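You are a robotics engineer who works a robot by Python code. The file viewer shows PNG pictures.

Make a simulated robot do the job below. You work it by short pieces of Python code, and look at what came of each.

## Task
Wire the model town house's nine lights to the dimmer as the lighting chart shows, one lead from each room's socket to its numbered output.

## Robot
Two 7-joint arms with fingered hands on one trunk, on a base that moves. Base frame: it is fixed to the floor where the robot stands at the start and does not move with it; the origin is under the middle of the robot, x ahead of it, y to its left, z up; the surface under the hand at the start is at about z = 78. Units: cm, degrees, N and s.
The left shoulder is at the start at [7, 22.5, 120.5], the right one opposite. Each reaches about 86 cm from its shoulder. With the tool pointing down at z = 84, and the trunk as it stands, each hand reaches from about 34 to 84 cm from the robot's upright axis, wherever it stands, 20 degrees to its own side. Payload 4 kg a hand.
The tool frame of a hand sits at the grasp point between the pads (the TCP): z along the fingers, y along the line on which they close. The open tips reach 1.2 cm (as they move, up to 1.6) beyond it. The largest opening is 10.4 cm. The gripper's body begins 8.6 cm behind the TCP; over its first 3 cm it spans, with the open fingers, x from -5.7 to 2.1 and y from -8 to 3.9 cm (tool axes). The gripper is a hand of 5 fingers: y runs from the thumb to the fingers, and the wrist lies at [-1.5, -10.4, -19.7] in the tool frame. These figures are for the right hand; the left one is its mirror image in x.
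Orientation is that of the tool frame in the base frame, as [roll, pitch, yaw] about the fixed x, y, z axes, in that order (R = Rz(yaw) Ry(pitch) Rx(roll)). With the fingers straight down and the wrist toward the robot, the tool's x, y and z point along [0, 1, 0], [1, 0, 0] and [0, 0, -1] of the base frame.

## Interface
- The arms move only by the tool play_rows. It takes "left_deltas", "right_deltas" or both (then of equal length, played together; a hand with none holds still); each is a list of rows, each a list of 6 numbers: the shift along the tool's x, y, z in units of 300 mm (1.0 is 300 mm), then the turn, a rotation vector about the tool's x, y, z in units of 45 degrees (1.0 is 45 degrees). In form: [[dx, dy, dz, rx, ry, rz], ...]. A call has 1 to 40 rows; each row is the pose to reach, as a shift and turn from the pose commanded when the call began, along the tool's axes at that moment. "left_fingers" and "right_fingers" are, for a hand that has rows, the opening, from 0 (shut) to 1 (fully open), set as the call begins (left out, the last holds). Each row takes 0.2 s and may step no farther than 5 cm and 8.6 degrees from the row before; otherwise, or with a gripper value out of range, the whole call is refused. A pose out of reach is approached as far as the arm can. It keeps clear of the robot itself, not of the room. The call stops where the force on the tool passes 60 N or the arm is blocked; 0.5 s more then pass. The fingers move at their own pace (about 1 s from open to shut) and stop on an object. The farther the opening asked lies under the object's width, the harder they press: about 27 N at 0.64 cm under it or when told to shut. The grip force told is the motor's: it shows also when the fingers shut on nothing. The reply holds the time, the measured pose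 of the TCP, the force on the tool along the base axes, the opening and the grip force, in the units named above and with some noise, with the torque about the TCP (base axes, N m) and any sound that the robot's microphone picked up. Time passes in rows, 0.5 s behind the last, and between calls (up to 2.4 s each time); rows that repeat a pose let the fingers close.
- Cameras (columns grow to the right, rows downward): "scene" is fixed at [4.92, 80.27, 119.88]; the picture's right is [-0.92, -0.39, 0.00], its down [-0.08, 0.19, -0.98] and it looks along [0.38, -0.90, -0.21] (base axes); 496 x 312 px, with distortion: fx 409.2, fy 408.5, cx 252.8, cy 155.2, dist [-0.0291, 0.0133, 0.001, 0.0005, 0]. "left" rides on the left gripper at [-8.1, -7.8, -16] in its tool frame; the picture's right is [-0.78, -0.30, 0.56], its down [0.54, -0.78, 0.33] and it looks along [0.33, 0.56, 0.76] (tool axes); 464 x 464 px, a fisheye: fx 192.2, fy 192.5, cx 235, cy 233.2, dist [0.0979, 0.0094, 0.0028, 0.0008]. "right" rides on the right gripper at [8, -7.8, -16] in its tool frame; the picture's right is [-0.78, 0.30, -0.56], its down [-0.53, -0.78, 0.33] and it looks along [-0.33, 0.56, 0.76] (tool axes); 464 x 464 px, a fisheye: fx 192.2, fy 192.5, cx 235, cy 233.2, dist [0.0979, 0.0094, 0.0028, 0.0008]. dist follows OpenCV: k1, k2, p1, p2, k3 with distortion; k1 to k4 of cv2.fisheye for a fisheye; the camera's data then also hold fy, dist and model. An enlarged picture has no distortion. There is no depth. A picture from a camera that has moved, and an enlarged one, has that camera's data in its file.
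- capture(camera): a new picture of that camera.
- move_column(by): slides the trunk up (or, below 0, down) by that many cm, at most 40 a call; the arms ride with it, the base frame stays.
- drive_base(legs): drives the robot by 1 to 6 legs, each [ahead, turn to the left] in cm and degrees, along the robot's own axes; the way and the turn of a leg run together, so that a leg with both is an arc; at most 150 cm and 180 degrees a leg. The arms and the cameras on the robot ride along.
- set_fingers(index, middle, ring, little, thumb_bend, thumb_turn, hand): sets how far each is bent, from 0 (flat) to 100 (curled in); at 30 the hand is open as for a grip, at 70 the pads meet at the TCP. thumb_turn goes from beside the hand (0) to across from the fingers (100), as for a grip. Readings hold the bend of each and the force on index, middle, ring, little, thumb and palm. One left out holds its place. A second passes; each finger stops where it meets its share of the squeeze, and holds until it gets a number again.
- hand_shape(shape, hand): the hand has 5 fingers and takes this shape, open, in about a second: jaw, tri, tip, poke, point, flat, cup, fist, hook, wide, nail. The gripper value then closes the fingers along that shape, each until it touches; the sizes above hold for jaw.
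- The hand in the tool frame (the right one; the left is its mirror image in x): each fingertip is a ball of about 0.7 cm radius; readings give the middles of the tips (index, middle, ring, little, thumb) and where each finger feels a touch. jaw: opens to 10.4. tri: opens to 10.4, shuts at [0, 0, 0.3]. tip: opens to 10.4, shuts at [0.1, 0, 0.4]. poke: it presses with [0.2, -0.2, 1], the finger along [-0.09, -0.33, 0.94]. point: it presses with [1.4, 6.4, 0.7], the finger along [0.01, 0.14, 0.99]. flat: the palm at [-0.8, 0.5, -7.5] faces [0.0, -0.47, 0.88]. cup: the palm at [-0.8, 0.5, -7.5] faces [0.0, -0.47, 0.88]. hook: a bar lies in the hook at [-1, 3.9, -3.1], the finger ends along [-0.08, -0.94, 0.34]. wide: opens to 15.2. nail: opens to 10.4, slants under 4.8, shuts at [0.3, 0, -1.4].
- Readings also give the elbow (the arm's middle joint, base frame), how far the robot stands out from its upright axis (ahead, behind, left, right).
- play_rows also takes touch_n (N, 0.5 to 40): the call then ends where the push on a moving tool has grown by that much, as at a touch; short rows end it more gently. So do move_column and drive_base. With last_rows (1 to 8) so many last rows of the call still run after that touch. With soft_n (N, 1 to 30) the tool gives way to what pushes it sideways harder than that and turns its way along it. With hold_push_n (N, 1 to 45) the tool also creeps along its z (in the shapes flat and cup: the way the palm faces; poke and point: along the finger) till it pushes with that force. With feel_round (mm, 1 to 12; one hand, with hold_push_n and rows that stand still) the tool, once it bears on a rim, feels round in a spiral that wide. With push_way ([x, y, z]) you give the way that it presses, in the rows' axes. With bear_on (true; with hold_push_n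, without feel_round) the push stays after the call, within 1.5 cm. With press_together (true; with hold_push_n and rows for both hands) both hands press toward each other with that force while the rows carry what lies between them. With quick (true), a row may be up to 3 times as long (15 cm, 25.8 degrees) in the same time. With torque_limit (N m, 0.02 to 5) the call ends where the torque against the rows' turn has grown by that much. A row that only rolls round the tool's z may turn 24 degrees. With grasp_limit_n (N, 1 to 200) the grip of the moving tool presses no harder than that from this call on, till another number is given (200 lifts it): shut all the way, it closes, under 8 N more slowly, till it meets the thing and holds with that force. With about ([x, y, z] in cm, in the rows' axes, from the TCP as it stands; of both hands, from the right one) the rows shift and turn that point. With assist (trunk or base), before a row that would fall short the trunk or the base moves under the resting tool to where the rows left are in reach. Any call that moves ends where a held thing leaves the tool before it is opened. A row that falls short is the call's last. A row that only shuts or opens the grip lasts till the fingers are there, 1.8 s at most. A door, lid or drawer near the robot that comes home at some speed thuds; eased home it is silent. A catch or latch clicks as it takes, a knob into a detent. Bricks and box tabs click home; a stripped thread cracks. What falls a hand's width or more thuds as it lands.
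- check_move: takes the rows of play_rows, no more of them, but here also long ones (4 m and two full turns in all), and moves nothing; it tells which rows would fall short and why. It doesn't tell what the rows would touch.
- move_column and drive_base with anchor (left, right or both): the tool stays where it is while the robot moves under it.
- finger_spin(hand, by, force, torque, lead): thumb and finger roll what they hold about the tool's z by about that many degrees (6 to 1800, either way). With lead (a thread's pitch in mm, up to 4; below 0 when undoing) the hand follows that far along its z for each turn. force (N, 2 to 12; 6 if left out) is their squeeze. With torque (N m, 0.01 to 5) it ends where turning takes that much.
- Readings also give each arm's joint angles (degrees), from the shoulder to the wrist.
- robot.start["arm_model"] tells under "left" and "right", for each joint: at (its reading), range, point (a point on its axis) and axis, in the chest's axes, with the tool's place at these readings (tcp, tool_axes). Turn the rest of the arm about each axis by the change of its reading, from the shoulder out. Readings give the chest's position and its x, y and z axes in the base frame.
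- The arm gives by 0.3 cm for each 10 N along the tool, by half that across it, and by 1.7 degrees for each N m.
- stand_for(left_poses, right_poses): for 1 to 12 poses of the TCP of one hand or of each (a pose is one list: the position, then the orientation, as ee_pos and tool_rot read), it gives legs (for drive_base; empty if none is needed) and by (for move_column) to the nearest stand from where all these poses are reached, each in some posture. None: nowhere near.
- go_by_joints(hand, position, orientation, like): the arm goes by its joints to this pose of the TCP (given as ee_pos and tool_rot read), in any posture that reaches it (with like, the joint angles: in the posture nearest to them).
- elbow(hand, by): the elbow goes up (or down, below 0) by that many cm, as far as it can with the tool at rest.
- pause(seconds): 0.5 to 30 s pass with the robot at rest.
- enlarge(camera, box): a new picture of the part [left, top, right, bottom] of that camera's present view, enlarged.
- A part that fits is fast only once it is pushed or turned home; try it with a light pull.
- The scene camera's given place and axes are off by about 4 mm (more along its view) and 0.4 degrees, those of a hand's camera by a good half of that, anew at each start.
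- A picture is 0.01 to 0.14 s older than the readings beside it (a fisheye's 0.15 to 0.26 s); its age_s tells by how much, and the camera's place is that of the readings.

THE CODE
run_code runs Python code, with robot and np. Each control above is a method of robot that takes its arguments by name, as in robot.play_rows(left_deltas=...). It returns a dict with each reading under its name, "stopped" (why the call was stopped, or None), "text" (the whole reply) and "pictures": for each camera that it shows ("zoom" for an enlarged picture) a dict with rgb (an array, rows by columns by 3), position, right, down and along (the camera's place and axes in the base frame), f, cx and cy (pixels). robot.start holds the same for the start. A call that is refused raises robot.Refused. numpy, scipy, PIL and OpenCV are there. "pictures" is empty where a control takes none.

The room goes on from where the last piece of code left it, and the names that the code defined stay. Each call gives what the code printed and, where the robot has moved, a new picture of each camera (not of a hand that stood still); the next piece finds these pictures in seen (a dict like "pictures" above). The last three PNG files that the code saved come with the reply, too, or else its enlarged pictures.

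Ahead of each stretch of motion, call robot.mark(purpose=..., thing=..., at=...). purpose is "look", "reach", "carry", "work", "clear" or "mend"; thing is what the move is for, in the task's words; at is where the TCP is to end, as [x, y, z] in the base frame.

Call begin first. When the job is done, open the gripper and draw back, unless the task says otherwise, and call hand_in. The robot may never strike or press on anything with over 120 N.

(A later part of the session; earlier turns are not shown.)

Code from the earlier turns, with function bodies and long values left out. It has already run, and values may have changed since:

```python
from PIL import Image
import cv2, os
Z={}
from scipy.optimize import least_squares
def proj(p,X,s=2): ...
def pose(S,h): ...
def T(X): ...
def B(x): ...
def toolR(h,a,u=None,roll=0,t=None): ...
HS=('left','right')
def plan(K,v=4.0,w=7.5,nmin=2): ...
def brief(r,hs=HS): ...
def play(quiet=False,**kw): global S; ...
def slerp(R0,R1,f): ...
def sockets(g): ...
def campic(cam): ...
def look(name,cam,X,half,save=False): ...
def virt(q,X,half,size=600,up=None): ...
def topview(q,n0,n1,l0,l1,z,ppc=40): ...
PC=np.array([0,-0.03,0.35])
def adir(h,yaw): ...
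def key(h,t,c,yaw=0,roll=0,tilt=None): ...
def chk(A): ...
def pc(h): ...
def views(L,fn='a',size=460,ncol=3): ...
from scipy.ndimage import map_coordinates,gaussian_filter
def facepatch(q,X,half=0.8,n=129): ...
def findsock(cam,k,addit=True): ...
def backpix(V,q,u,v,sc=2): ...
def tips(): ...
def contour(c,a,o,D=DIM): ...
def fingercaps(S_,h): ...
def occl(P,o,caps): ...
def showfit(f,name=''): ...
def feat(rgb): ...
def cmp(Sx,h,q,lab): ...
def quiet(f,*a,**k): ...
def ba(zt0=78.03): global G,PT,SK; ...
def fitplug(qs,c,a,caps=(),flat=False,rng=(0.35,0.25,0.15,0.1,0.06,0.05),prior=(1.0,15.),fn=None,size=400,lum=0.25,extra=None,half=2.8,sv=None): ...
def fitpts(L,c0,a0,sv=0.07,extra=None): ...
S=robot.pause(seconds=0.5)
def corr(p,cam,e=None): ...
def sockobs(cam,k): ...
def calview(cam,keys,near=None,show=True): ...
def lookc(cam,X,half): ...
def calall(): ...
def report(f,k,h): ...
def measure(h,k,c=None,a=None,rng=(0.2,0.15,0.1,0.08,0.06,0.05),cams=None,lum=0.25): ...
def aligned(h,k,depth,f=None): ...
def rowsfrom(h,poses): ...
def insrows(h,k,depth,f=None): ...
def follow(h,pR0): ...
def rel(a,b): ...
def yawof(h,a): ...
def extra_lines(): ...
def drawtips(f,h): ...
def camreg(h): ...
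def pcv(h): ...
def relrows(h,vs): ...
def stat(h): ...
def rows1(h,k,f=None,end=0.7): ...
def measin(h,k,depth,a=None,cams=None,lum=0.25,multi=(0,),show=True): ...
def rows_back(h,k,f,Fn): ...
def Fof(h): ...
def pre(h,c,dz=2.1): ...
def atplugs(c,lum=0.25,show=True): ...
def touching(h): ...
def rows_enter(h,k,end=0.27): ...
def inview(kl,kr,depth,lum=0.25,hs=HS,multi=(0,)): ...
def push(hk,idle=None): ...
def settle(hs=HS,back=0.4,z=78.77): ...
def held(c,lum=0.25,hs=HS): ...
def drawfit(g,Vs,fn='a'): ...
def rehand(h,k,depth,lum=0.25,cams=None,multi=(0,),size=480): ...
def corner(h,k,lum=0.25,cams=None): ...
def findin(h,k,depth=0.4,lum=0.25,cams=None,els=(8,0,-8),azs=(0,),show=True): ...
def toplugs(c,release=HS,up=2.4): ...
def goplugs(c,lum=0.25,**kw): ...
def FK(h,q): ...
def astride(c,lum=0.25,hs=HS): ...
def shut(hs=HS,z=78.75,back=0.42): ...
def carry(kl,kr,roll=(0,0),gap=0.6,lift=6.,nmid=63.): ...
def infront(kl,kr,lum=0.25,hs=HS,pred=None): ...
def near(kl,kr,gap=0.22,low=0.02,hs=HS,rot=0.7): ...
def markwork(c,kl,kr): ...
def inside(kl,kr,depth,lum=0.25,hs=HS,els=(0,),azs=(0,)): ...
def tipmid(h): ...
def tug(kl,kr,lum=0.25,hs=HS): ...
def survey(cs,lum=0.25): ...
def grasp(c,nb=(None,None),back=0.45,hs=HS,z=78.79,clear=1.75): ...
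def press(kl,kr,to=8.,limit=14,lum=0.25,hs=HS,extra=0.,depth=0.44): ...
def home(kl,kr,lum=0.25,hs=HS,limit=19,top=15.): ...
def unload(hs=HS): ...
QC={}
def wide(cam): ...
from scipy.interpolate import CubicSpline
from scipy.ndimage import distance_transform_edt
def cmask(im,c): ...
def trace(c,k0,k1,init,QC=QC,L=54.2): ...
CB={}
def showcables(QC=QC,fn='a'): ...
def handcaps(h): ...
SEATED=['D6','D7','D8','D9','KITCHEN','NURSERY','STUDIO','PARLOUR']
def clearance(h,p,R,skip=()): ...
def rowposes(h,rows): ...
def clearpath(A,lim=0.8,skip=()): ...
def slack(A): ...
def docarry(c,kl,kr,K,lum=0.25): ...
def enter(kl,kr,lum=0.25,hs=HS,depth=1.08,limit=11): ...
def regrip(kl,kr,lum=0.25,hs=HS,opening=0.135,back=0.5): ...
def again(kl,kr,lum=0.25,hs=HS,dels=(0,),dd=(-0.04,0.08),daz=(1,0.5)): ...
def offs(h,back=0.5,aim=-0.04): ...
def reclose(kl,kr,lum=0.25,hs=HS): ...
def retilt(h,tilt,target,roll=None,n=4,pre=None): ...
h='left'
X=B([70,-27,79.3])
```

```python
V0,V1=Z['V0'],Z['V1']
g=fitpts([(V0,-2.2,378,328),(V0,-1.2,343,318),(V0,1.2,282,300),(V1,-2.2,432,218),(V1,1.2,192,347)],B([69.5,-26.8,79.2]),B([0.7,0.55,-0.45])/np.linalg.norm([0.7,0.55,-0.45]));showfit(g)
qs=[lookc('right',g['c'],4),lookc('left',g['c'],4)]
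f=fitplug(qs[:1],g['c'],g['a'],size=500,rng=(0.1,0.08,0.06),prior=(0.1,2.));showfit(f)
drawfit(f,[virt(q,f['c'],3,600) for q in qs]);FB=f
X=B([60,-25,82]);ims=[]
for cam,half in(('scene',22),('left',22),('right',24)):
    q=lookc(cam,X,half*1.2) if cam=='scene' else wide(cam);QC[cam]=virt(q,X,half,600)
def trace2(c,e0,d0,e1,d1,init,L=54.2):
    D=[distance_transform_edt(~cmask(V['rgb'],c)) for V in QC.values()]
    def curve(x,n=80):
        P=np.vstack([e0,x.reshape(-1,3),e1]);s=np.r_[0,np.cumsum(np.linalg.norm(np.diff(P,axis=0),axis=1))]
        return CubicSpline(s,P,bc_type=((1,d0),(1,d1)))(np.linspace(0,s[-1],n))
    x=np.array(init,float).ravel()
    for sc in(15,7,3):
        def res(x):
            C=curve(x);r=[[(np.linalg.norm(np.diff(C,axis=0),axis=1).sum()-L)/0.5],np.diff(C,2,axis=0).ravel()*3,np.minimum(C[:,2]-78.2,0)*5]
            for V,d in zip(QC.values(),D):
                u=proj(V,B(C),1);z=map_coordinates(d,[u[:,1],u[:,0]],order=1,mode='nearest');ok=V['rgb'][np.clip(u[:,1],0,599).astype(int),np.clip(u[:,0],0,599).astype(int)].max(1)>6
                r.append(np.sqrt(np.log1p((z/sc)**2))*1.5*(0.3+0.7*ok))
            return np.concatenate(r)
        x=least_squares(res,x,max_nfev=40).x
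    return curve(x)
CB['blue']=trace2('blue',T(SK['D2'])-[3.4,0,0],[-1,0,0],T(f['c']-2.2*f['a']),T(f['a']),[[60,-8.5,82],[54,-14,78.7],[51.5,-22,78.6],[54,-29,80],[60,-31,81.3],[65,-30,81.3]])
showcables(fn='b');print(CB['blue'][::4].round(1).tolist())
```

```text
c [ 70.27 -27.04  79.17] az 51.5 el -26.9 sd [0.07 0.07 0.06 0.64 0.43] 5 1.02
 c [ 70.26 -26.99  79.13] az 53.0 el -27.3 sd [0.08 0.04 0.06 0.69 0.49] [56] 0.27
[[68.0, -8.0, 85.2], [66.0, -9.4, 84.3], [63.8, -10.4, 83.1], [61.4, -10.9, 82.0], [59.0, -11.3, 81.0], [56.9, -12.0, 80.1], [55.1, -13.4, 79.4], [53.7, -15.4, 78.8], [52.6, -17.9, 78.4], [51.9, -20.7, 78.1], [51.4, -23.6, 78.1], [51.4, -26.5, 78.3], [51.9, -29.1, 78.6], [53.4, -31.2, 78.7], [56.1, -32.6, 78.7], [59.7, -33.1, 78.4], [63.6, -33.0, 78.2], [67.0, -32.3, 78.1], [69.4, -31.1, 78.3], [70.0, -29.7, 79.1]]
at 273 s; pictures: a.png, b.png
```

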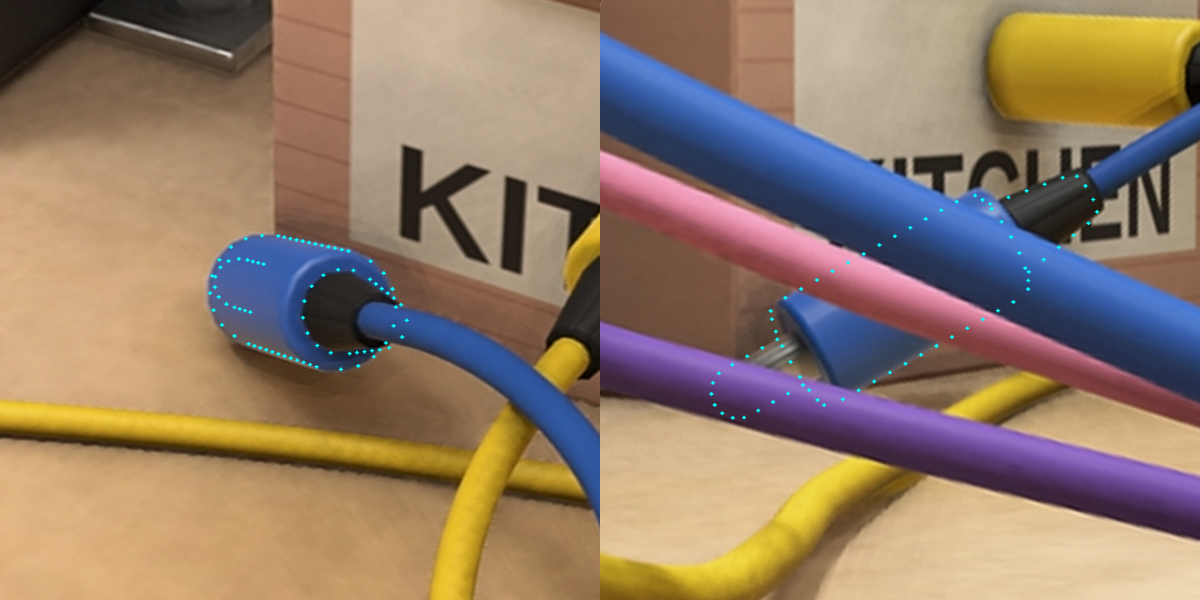

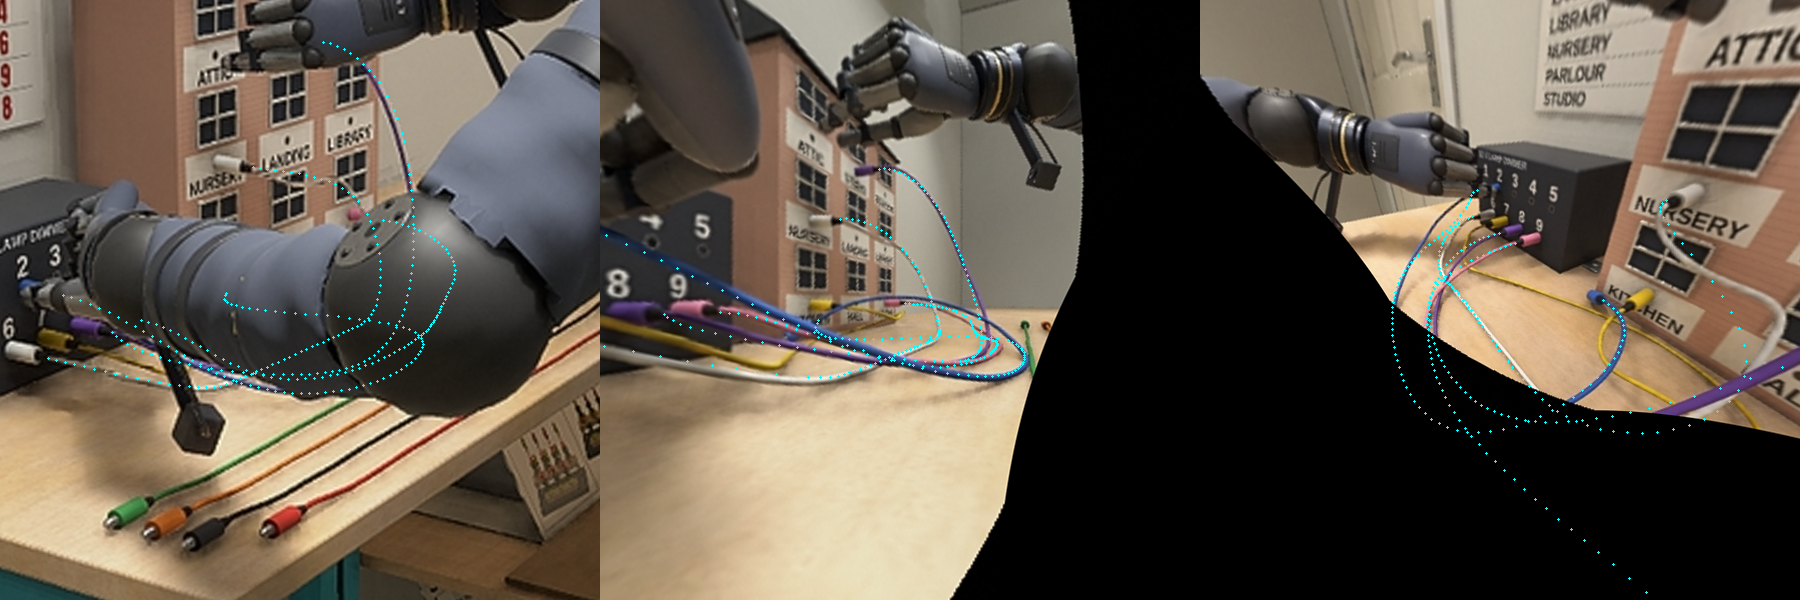

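```python
X=B([64,-31,81]);Va=virt(lookc('right',X,10),X,8,700);Vb=virt(lookc('left',X,10),X,8,700)
from scipy.ndimage import label
def centre(V,c):
    m=cmask(V['rgb'],c);d=distance_transform_edt(m);return m,d
ma,da=centre(Va,'blue');mb,db=centre(Vb,'blue')
Image.fromarray(np.hstack([Va['rgb'],Vb['rgb']])).save('a.png')
def ray(V,u,v):
    d=V['along']+(u-V['cx'])/V['f']*V['right']+(v-V['cy'])/V['f']*V['down'];return d/np.linalg.norm(d)
for v in range(200,690,25):
    xs=np.where(ma[v])[0]
    if len(xs)==0:continue
    u=xs[da[v,xs].argmax()];u=xs[np.abs(xs-u)<25].mean();ts=np.arange(10,40,0.03);P=Va['position']+np.outer(ts,ray(Va,u,v));w=proj(Vb,P,1)
    s=map_coordinates(mb.astype(float),[w[:,1],w[:,0]],order=0);lb,n=label(s>0.5)
    print(v,int(u),[(T(P[lb==i].mean(0)).round(1).tolist(),round((lb==i).sum()*0.03,2)) for i in range(1,n+1) if T(P[lb==i].mean(0))[2]>78])
```

```text
225 326 [([69.6, -27.1, 79.7], np.float64(0.87))]
250 396 [([67.4, -30.5, 81.4], np.float64(0.72)), ([67.7, -30.3, 81.2], np.float64(0.09)), ([70.1, -29.2, 79.2], np.float64(0.84))]
275 424 [([66.3, -31.7, 81.9], np.float64(0.45)), ([69.9, -30.2, 78.9], np.float64(0.84))]
300 439 [([65.4, -32.5, 82.1], np.float64(0.36)), ([69.4, -30.9, 78.5], np.float64(0.84))]
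325 445 [([64.5, -33.1, 82.2], np.float64(0.33)), ([68.9, -31.4, 78.2], np.float64(0.87))]
350 447 [([63.8, -33.4, 82.2], np.float64(0.27))]
375 447 [([63.1, -33.7, 82.3], np.float64(0.24))]
400 444 [([62.5, -34.0, 82.2], np.float64(0.3))]
425 439 [([61.8, -34.2, 82.2], np.float64(0.27))]
450 430 [([61.2, -34.3, 82.1], np.float64(0.21))]
475 420 [([60.7, -34.3, 82.1], np.float64(0.21))]
500 407 [([60.1, -34.4, 82.0], np.float64(0.27))]
525 393 [([59.6, -34.3, 81.8], np.float64(0.24))]
550 376 [([59.0, -34.3, 81.7], np.float64(0.24))]
575 357 [([58.5, -34.2, 81.6], np.float64(0.21))]
600 335 [([58.0, -34.1, 81.4], np.float64(0.27))]
625 311 [([57.5, -33.9, 81.3], np.float64(0.21))]
at 273 s; pictures: a.png
```

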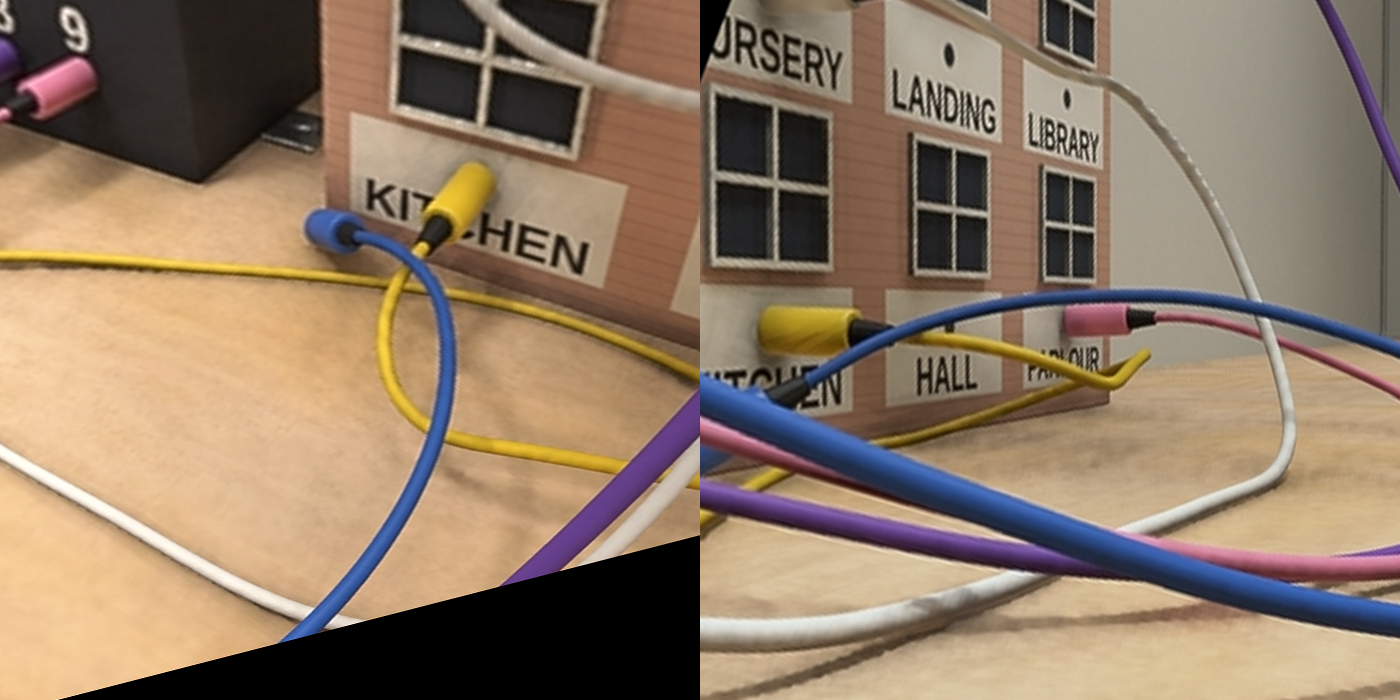

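```python
CB['white']=trace2('white',T(SK['D6'])-[3.4,0,0],[-1,0,0],T(SK['NURSERY'])-[3.4,0,0],[1,0,0],[[62,-9,80],[59.5,-16,78.3],[58.7,-29,78.3],[60,-37,81],[62.5,-39,86],[64,-35,88]]) if False else CB['white']
del CB['blue'];SEATED+=['D2']
for yw in(85,95,105):
  for ro in(0,-12,-24):
    for tl in(45,55):
        t,p,R=key('right',1,[64.3,-33.2,82.2],yw,roll=ro,tilt=tl);c=clearance('right',p,R)
        print(yw,ro,tl,{k:(round(float(v[0]),1),v[1]) for k,v in c.items() if v[0]<1.6})
```

```text
85 0 45 {'white': (0.4, 13), 'purple': (-0.4, 5)}
85 0 55 {'white': (1.5, 13), 'purple': (-0.9, 5)}
85 -12 45 {'white': (1.1, 13), 'purple': (1.0, 5)}
85 -12 55 {'purple': (0.3, 5)}
85 -24 45 {}
85 -24 55 {'purple': (1.4, 5)}
95 0 45 {'white': (0.5, 13), 'purple': (-1.2, 5)}
95 0 55 {'white': (1.3, 5), 'purple': (-1.9, 5)}
95 -12 45 {'white': (1.4, 13), 'purple': (0.3, 5)}
95 -12 55 {'purple': (-0.6, 5)}
95 -24 45 {}
95 -24 55 {'purple': (0.6, 5)}
105 0 45 {'white': (0.3, 5), 'purple': (-1.8, 5)}
105 0 55 {'white': (0.4, 5), 'purple': (-1.1, 5)}
105 -12 45 {'white': (0.9, 5), 'purple': (-0.5, 5)}
105 -12 55 {'white': (1.2, 5), 'purple': (-1.4, 5)}
105 -24 45 {'white': (1.5, 5), 'purple': (0.9, 5)}
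105 -24 55 {'purple': (-0.2, 5)}
at 273 s; pictures: none, as the robot has not moved
```

```python
h='right';Rg=toolR(h,adir(h,100),roll=-24,t=45);ug=T(-np.cross(Rg[:,1],adir(h,100)));print(ug)
G=np.array([64.3,-33.2,82.2]);c0=T(pc(h))
K={'right':[key(h,0.3,[63.5,-29.3,97],92,roll=-6,tilt=62),key(h,0.7,[61.8,-30,88.5],97,roll=-20,tilt=48),key(h,1,G+ug*1.7,100,roll=-24,tilt=45)]}
c1=T(pc('left'));R0=pose(S,'left')[1]
K['left']=[(0.15,B(c1+[-0.6,0,0.02])-R0@PC,R0),key('left',0.5,c1+[-3.0,0.3,1.7],90,roll=6,tilt=66),key('left',1,[64.5,-6,89],88,roll=8,tilt=55)]
A=plan(K,v=2.4,w=6.5);chk(A);clearpath(A,1.0,skip=('D2',))
```

```text
[-0.07  0.4   0.91]
11 rows; every row is in reach
left {}
right {}
at 273 s; pictures: scene
```

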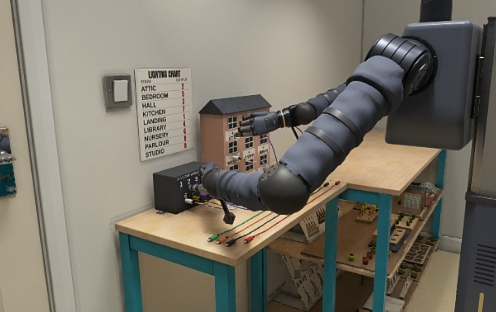

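```python
robot.mark(purpose='clear',thing='blue lead at output 2',at=K['left'][-1][1].tolist())
play(quiet=True,left_deltas=relrows('left',[[-0.35,0,0],[-0.65,0,0]]),grasp_limit_n=9);stat('left')
c1=T(pc('left'));R0=pose(S,'left')[1];K['left'][0]=(0.15,B(c1+[-0.4,0,0.02])-R0@PC,R0)
A=plan(K,v=2.4,w=6.5)
robot.mark(purpose='mend',thing='blue lead: pinch its cable to fetch the fallen plug',at=K['right'][-1][1].tolist())
play(quiet=True,**A,left_fingers=0.145,right_fingers=0.16)
for h in HS:stat(h);print(S[h+'_joint angles'])
quiet(calall);print(T(pcv('right')))
X=B(G);views([('scene',X,5),('right',X,5),('left',X,5)],fn='a',size=560)
f=findin('left','D2',(0.95,0.8),cams=['left','right','scene'],els=(0,));Image.fromarray(np.hstack(f['ims'])).save('b.png')
```

```text
None pc [69.92 -8.19 85.24] F [-0.49 -0.69  0.4 ] [9.9, 9.8] [[-0.11, 0.51, 0.51], [0.0, -0.71, 0.32]] [[-0.17, 0.94, 0.4], [0.01, -1.19, 0.32]] []
None pc [64.34 -5.78 89.07] F [0.39 0.67 0.2 ] [0.1, 0.0] [] [[-0.13, 1.53, 0.51], [0.05, -1.53, 0.28]] []
[63.0, 65.4, -92.0, 105.0, -32.4, -3.0, 44.1]
None pc [ 64.33 -32.56  83.74] F [ 0.58 -0.41 -0.1 ] [0.0, 0.0] [] [[-0.04, 1.49, 0.39], [0.0, -1.59, 0.31]] []
[98.4, 17.4, -135.6, 93.6, 35.5, -19.7, -2.3]
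[ 64.35 -32.52  83.79]
left D2 depth 0.87 az -0.1 el 4.2 ahead 5.50 up -4.48 side 1.77 [58, 15, 50] [123, 123]
at 276 s; pictures: scene, right, left, a.png, b.png
```

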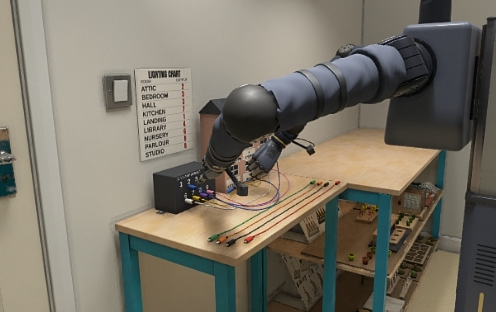

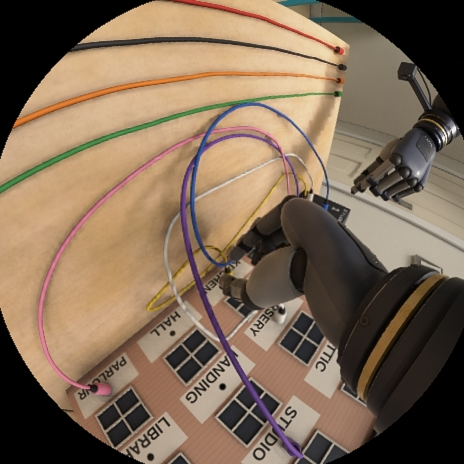

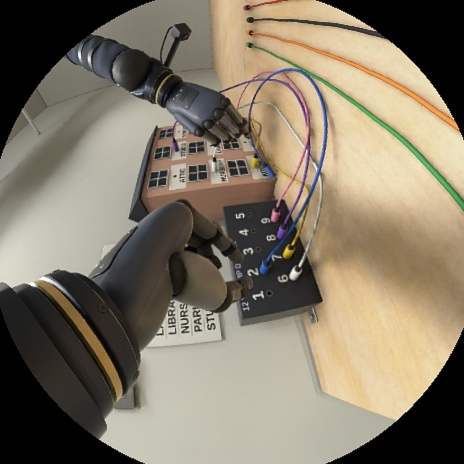

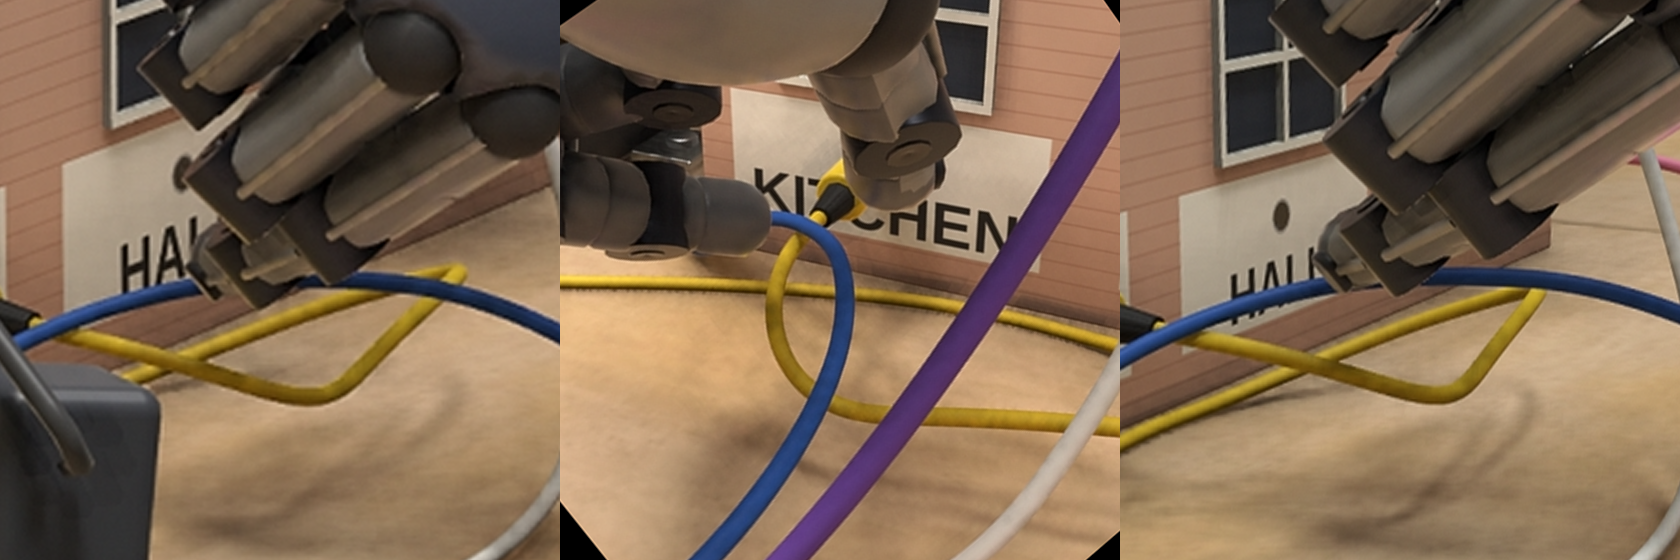

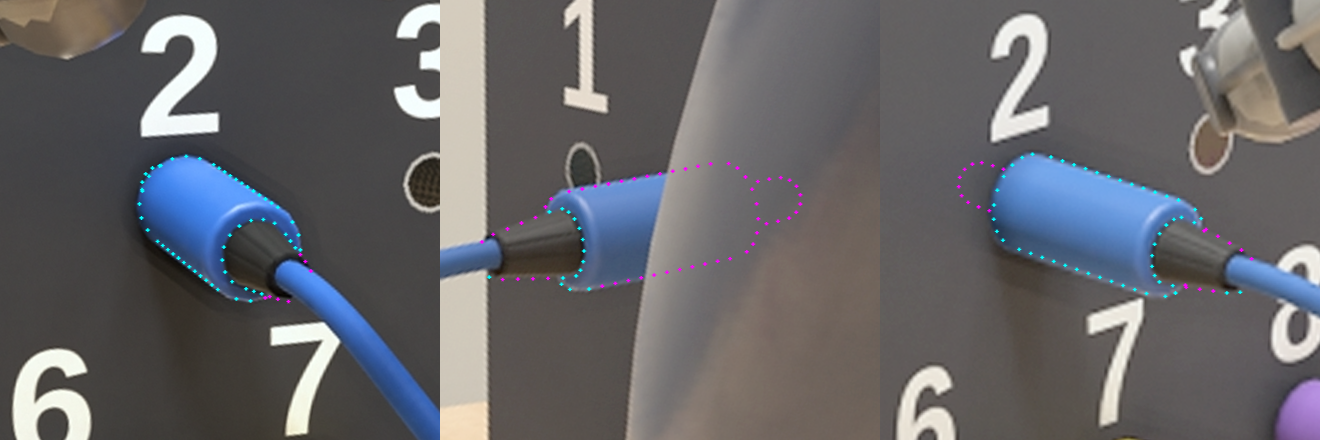

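```python
ims=[]
for k in('D2','D6','D7','D8','D9','KITCHEN','NURSERY'):
    f=findin('left',k,(0.95,0.8),lum=0.6 if k in('D6','NURSERY') else 0.25,cams=['left','scene'],els=(0,3));ims.append(np.vstack([cv2.resize(i,(260,260),interpolation=cv2.INTER_AREA) for i in f['ims']]))
Image.fromarray(np.hstack(ims)).save('a.png')
```

```text
left D2 depth 1.00 az 0.5 el 4.5 ahead 5.58 up -4.56 side 1.82 [58, 51] [109, 109, 109, 109]
left D6 depth 0.96 az 3.0 el 1.1 ahead 5.69 up -7.91 side -0.35 [60, 51] [111, 111, 111, 111]
left D7 depth 0.93 az -0.4 el 1.3 ahead 5.70 up -8.35 side 2.94 [52, 44] [94, 94, 95, 96]
left D8 depth 0.92 az 0.7 el 2.3 ahead 5.42 up -8.95 side 6.33 [51, 48] [99, 99, 98, 99]
left D9 depth 1.06 az 1.3 el 0.5 ahead 5.67 up -9.22 side 9.70 [52, 39] [91, 91, 90, 90]
left KITCHEN depth 0.99 az 3.5 el 3.6 ahead 3.88 up -11.39 side 24.02 [52, 15] [67, 66, 66, 67]
left NURSERY depth 0.99 az 2.6 el 3.0 ahead 4.79 up -3.02 side 25.17 [29, 34] [62, 63, 62, 62]
at 276 s; pictures: a.png
```

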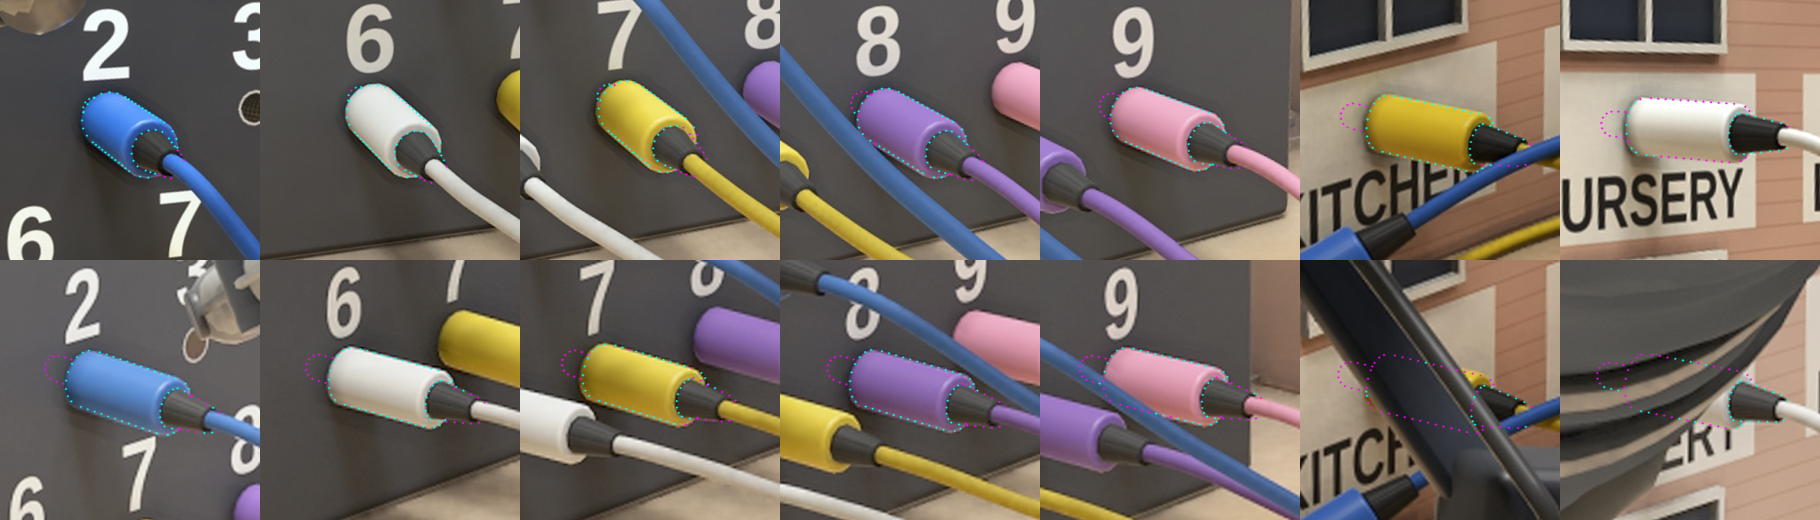

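```python
X=B(G);Va=virt(lookc('right',X,6),X,4,600);Vb=virt(lookc('left',X,6),X,4,600)
ma,da=centre(Va,'blue');mb,db=centre(Vb,'blue');pts=[]
for v in range(250,520,20):
    xs=np.where(ma[v])[0]
    if len(xs)==0:continue
    u=xs[da[v,xs].argmax()];u=xs[np.abs(xs-u)<30].mean();ts=np.arange(10,30,0.02);P=Va['position']+np.outer(ts,ray(Va,u,v));w=proj(Vb,P,1)
    s=map_coordinates(mb.astype(float),[w[:,1],w[:,0]],order=0);lb,n=label(s>0.5)
    print(v,int(u),[(T(P[lb==i].mean(0)).round(2).tolist(),round(float((lb==i).sum()*0.02),2)) for i in range(1,n+1) if T(P[lb==i].mean(0))[2]>80.5])
```

```text
250 276 [([65.8, -32.17, 82.0], 0.86)]
270 288 []
290 294 []
310 297 []
330 298 [([63.48, -33.54, 82.26], 0.5)]
350 296 [([63.02, -33.73, 82.26], 0.44)]
370 294 [([62.58, -33.9, 82.26], 0.44)]
390 289 [([62.17, -34.02, 82.25], 0.38)]
410 283 [([61.77, -34.13, 82.23], 0.36)]
430 277 [([61.42, -34.2, 82.19], 0.34)]
450 268 [([61.07, -34.26, 82.15], 0.32)]
470 259 [([60.74, -34.29, 82.1], 0.32)]
490 249 [([60.5, -34.29, 81.99], 0.1)]
510 237 []
at 276 s; pictures: 6656_zoom.png, 6657_zoom.png
```

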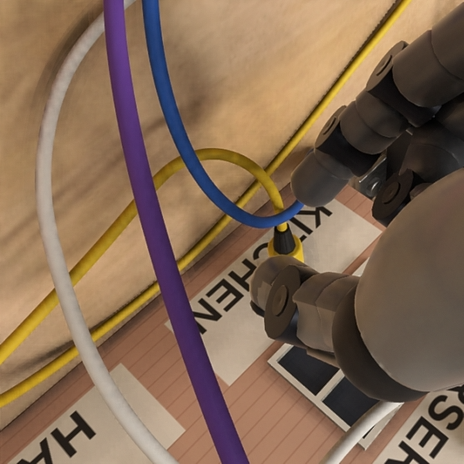

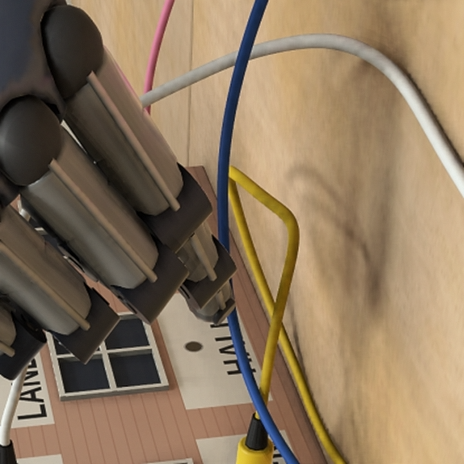

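```python
h='right';d=np.array([64.3,-33.15,82.22])-0.03*ug-T(pcv(h));print(d)
play(quiet=True,right_deltas=relrows(h,[d*w for w in(0.3,0.65,0.9,1)]));stat(h)
quiet(calall);print(T(pcv(h)))
X=B(G);views([('scene',X,3),('right',X,3),('left',X,3)],fn='a',size=480)
```

```text
[-0.05 -0.65 -1.6 ]
None pc [ 64.2  -33.2   82.14] F [ 0.39 -0.54 -0.1 ] [0.0, 0.0] [] [[-0.04, 1.49, 0.39], [0.0, -1.59, 0.31]] []
[ 64.25 -33.12  82.15]
at 277 s; pictures: scene, right, a.png
```

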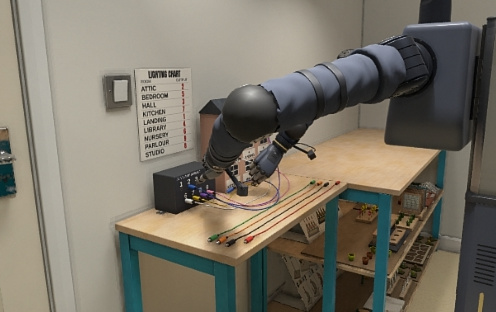

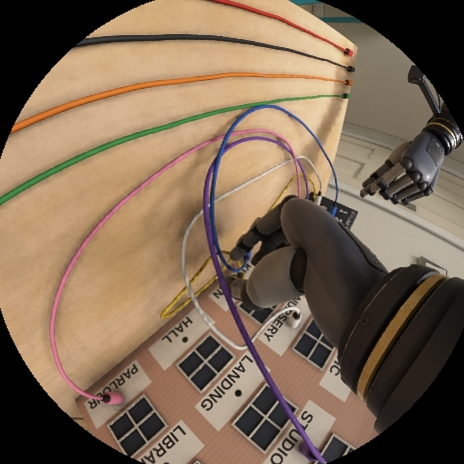

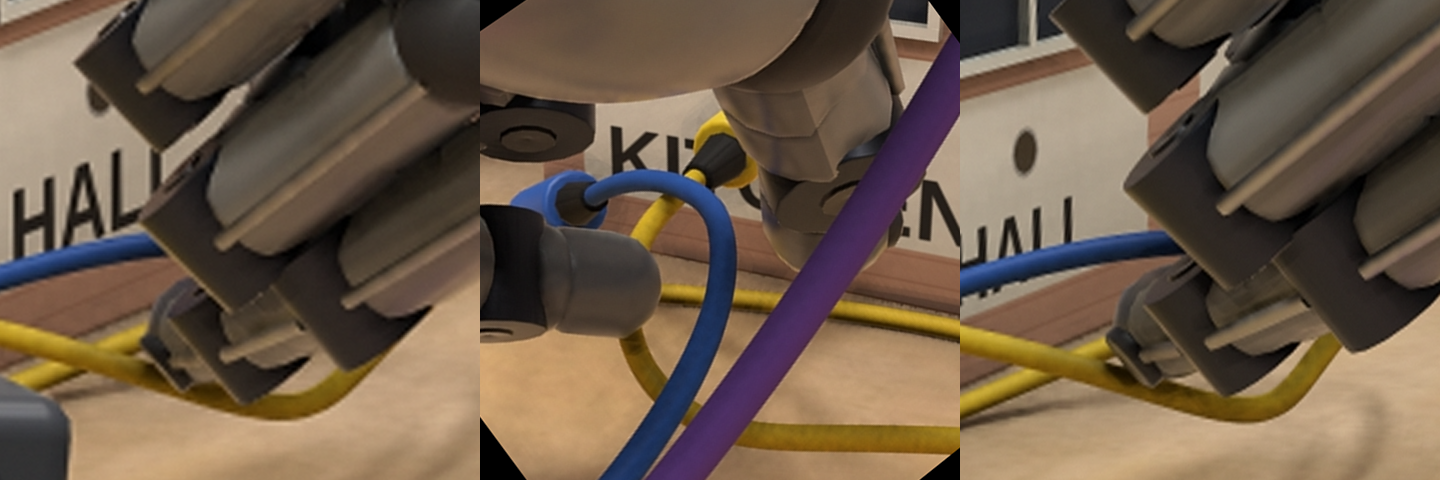

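```python
play(quiet=True,right_deltas=[[0]*6]*4,right_fingers=0,grasp_limit_n=6);stat(h)
K={h:[key(h,0.3,[63.6,-31.8,84.4],99,roll=-22,tilt=45),key(h,1,[60,-26,86.5],92,roll=-8,tilt=48)]}
A=plan(K,v=1.3,w=4);chk(A);clearpath(A,0.8)
play(quiet=True,**A);stat(h)
quiet(calall);X=B([64,-26,82]);views([('scene',X,7),('right',X,7),('left',X,7)],fn='a',size=560)
```

```text
None pc [ 64.22 -33.18  82.14] F [-0.14  0.03  0.14] [0.0, 0.0] [] [[0.27, 0.44, 0.53], [0.03, -0.64, 0.4]] []
11 rows; every row is in reach
right {}
None pc [ 60.03 -25.99  86.48] F [ 0.43 -0.13  0.  ] [0.0, 0.0] [] [[0.27, 0.44, 0.53], [0.03, -0.64, 0.4]] []
at 282 s; pictures: scene, right, a.png
```

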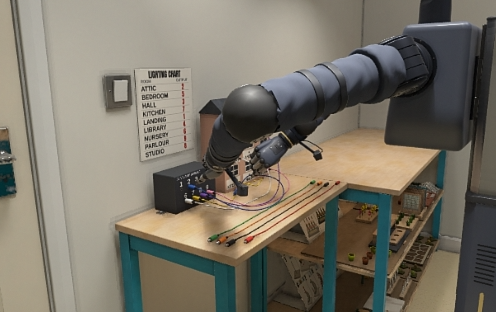

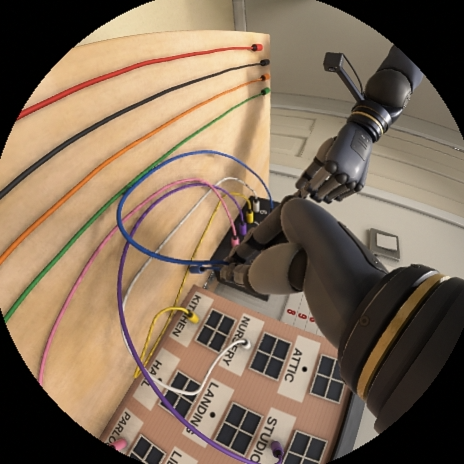

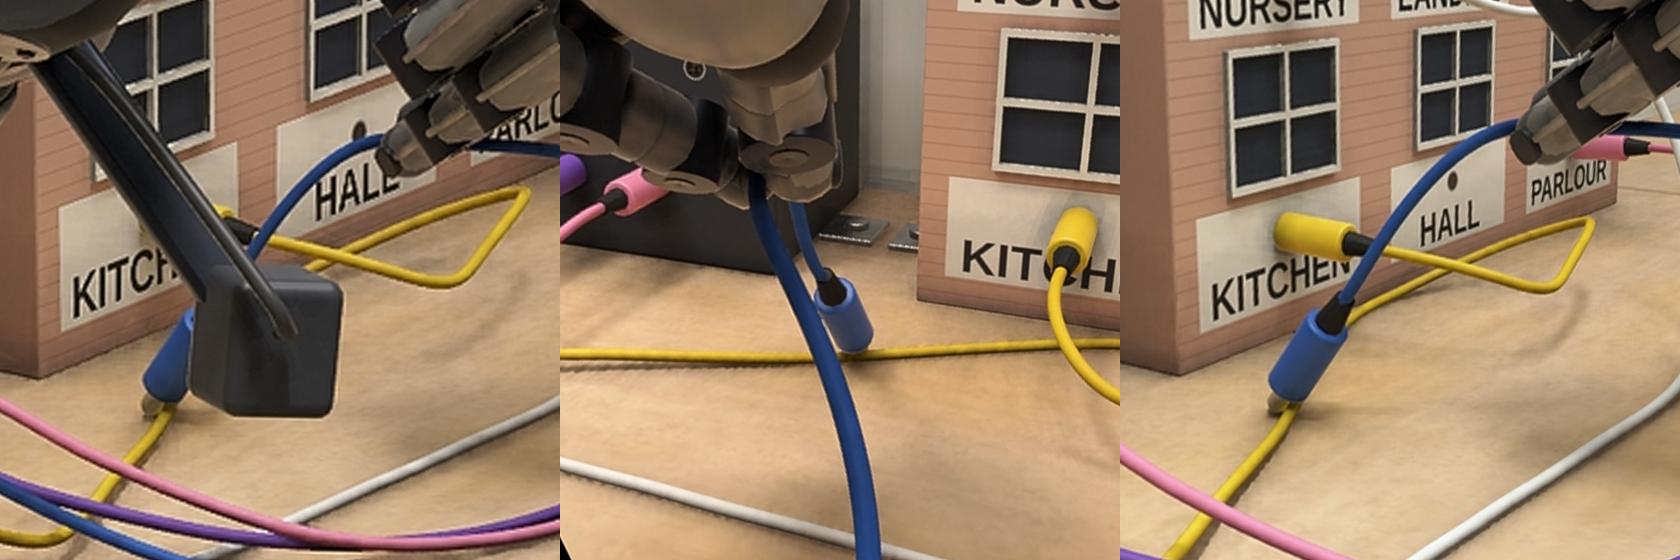

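```python
K={h:[key(h,0.25,[58.6,-25.9,87.7],91,roll=-6,tilt=49),key(h,0.5,[56.9,-25.7,86.3],90,roll=-4,tilt=50),key(h,0.8,[55.4,-25.5,83],90,roll=-1,tilt=52),key(h,1,[54.8,-25.4,81.0],90,tilt=53)]}
A=plan(K,v=1.2,w=4);chk(A);clearpath(A,0.8)
robot.mark(purpose='mend',thing='blue lead: lay its plug on the free table',at=K[h][-1][1].tolist())
play(quiet=True,**A);stat(h)
quiet(calall);X=B([62,-24,79.5]);views([('scene',X,7),('right',X,7),('left',X,7)],fn='a',size=560)
```

```text
12 rows; every row is in reach
right {}
None pc [ 54.7  -25.43  81.07] F [-0.74 -0.43  0.4 ] [0.0, 0.0] [] [[0.27, 0.44, 0.53], [0.03, -0.64, 0.4]] []
at 285 s; pictures: scene, right, a.png
```

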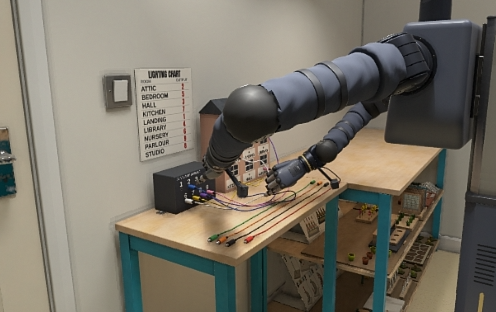

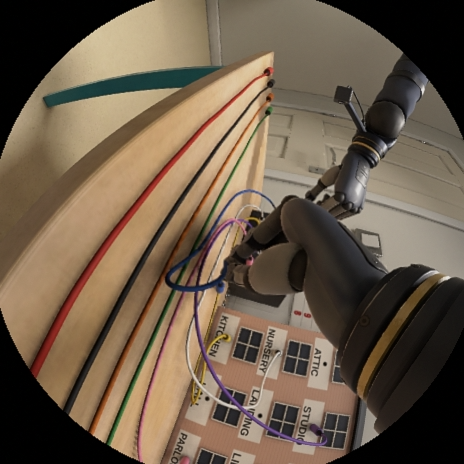

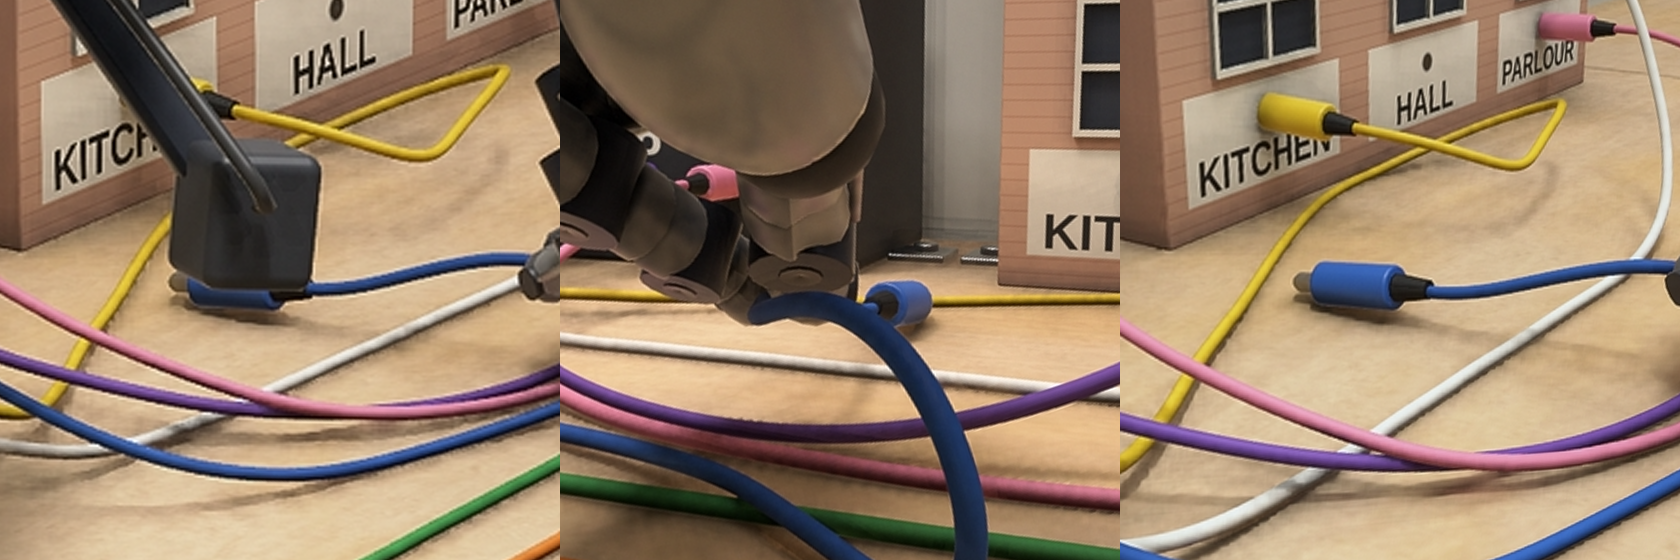

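```python
c0=T(pc(h))
K={h:[key(h,0.2,c0+[0,0,0.1],90,tilt=53),key(h,0.55,c0+[2.8,0.4,1.4],90,tilt=54),key(h,1,[62.6,-24.4,81.1],90,tilt=55)]}
A=plan(K,v=1.9,w=4);chk(A);clearpath(A,0.8)
robot.mark(purpose='reach',thing='blue lead: its free plug',at=K[h][-1][1].tolist())
play(quiet=True,**A,right_fingers=0.145);stat(h)
quiet(calall);X=B([63.5,-24.3,78.8]);views([('scene',X,4),('right',X,4),('left',X,4)],fn='b',size=500)
qs=[lookc('right',X,5),lookc('left',X,5)]
Fs=[fitplug(qs,B([n_,l_,78.65]),adir('right',90),caps=fingercaps(S,'right'),size=420,rng=(0.45,0.3,0.2,0.15,0.1,0.08,0.06),prior=(1.0,15.)) for n_ in(63,63.8,64.6) for l_ in(-23.8,-24.6)]
f=max(Fs,key=lambda f:sum(f['n']));showfit(f);Image.fromarray(np.hstack(f['ims'])).save('a.png')
```

```text
8 rows; every row is in reach
right {}
None pc [ 62.56 -24.27  81.18] F [0.33 0.46 0.3 ] [0.0, 0.0] [] [[0.07, 1.46, 0.41], [-0.01, -1.61, 0.35]] []
 c [ 64.92 -25.06  78.73] az -3.3 el -12.0 sd [0.04 0.04 0.02 0.91 0.49] [17, 37] 0.41
at 287 s; pictures: scene, right, b.png, a.png
```

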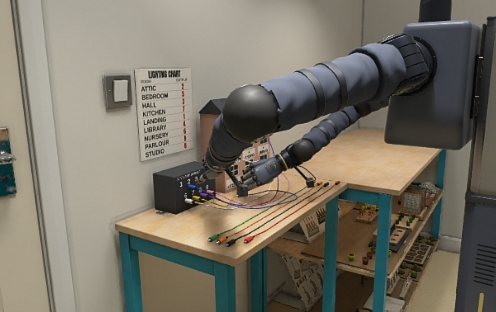

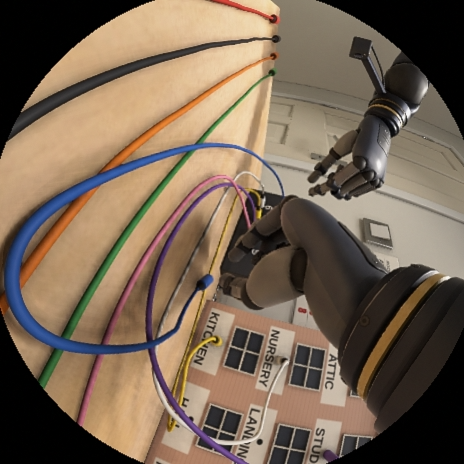

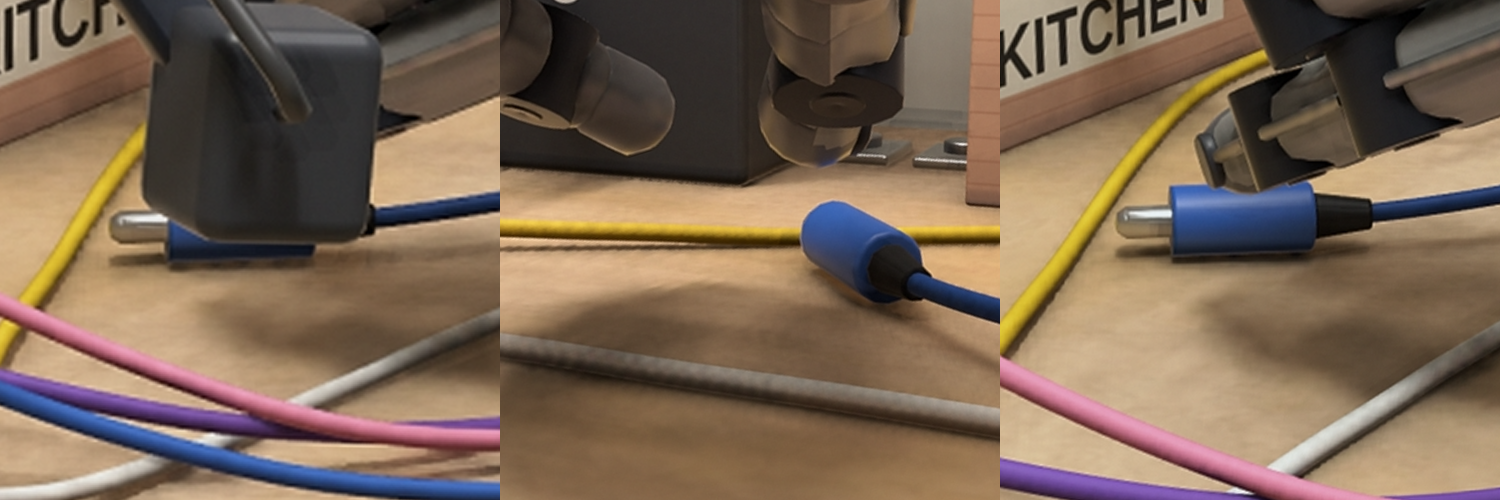

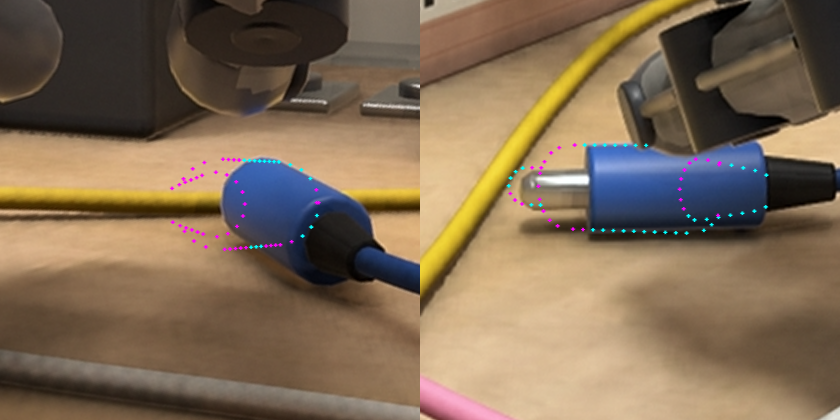

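```python
Vs=f['Vs']
g=fitpts([(Vs[0],-2.2,365,262),(Vs[0],-1.2,335,245),(Vs[0],1.2,258,200),(Vs[1],2.15,102,191),(Vs[1],1.2,168,190),(Vs[1],-1.2,345,186)],B([64.3,-25.5,78.65]),adir('right',130));showfit(g)
f=fitplug(qs,g['c'],g['a'],caps=fingercaps(S,'right'),size=420,rng=(0.2,0.15,0.1,0.08,0.06),prior=(0.5,8.));showfit(f);Image.fromarray(np.hstack(f['ims'])).save('a.png')
yw=yawof(h,f['a']);print(yw)
for y in(yw,yw-10):
    t,p,R=key(h,1,T(f['c']-0.45*f['a'])*[1,1,0]+[0,0,78.8],y);c=clearance(h,p,R);print(y,{k:(round(float(v[0]),1),v[1]) for k,v in c.items() if v[0]<1.6})
X=B([56,-27,80]);ims=[]
for cam,half in(('scene',16),('left',16),('right',16)):
    q=lookc(cam,X,half*1.2) if cam=='scene' else wide(cam);QC[cam]=virt(q,X,half,600)
showcables(fn='b')
```

```text
c [ 64.63 -25.77  78.61] az 40.9 el 0.4 sd [0.08 0.07 0.06 0.64 0.46] 6 0.64
 c [ 64.68 -25.78  78.61] az 41.2 el 1.1 sd [0.03 0.02 0.02 0.34 0.25] [63, 53] 0.28
131.2095978591118
131.2095978591118 {'white': (0.7, 2), 'purple': (-3.2, 16), 'pink': (0.6, 17), 'table': (1.0, 4)}
121.2095978591118 {'white': (0.8, 2), 'purple': (-2.0, 16), 'table': (1.0, 4)}
at 287 s; pictures: a.png, b.png
```

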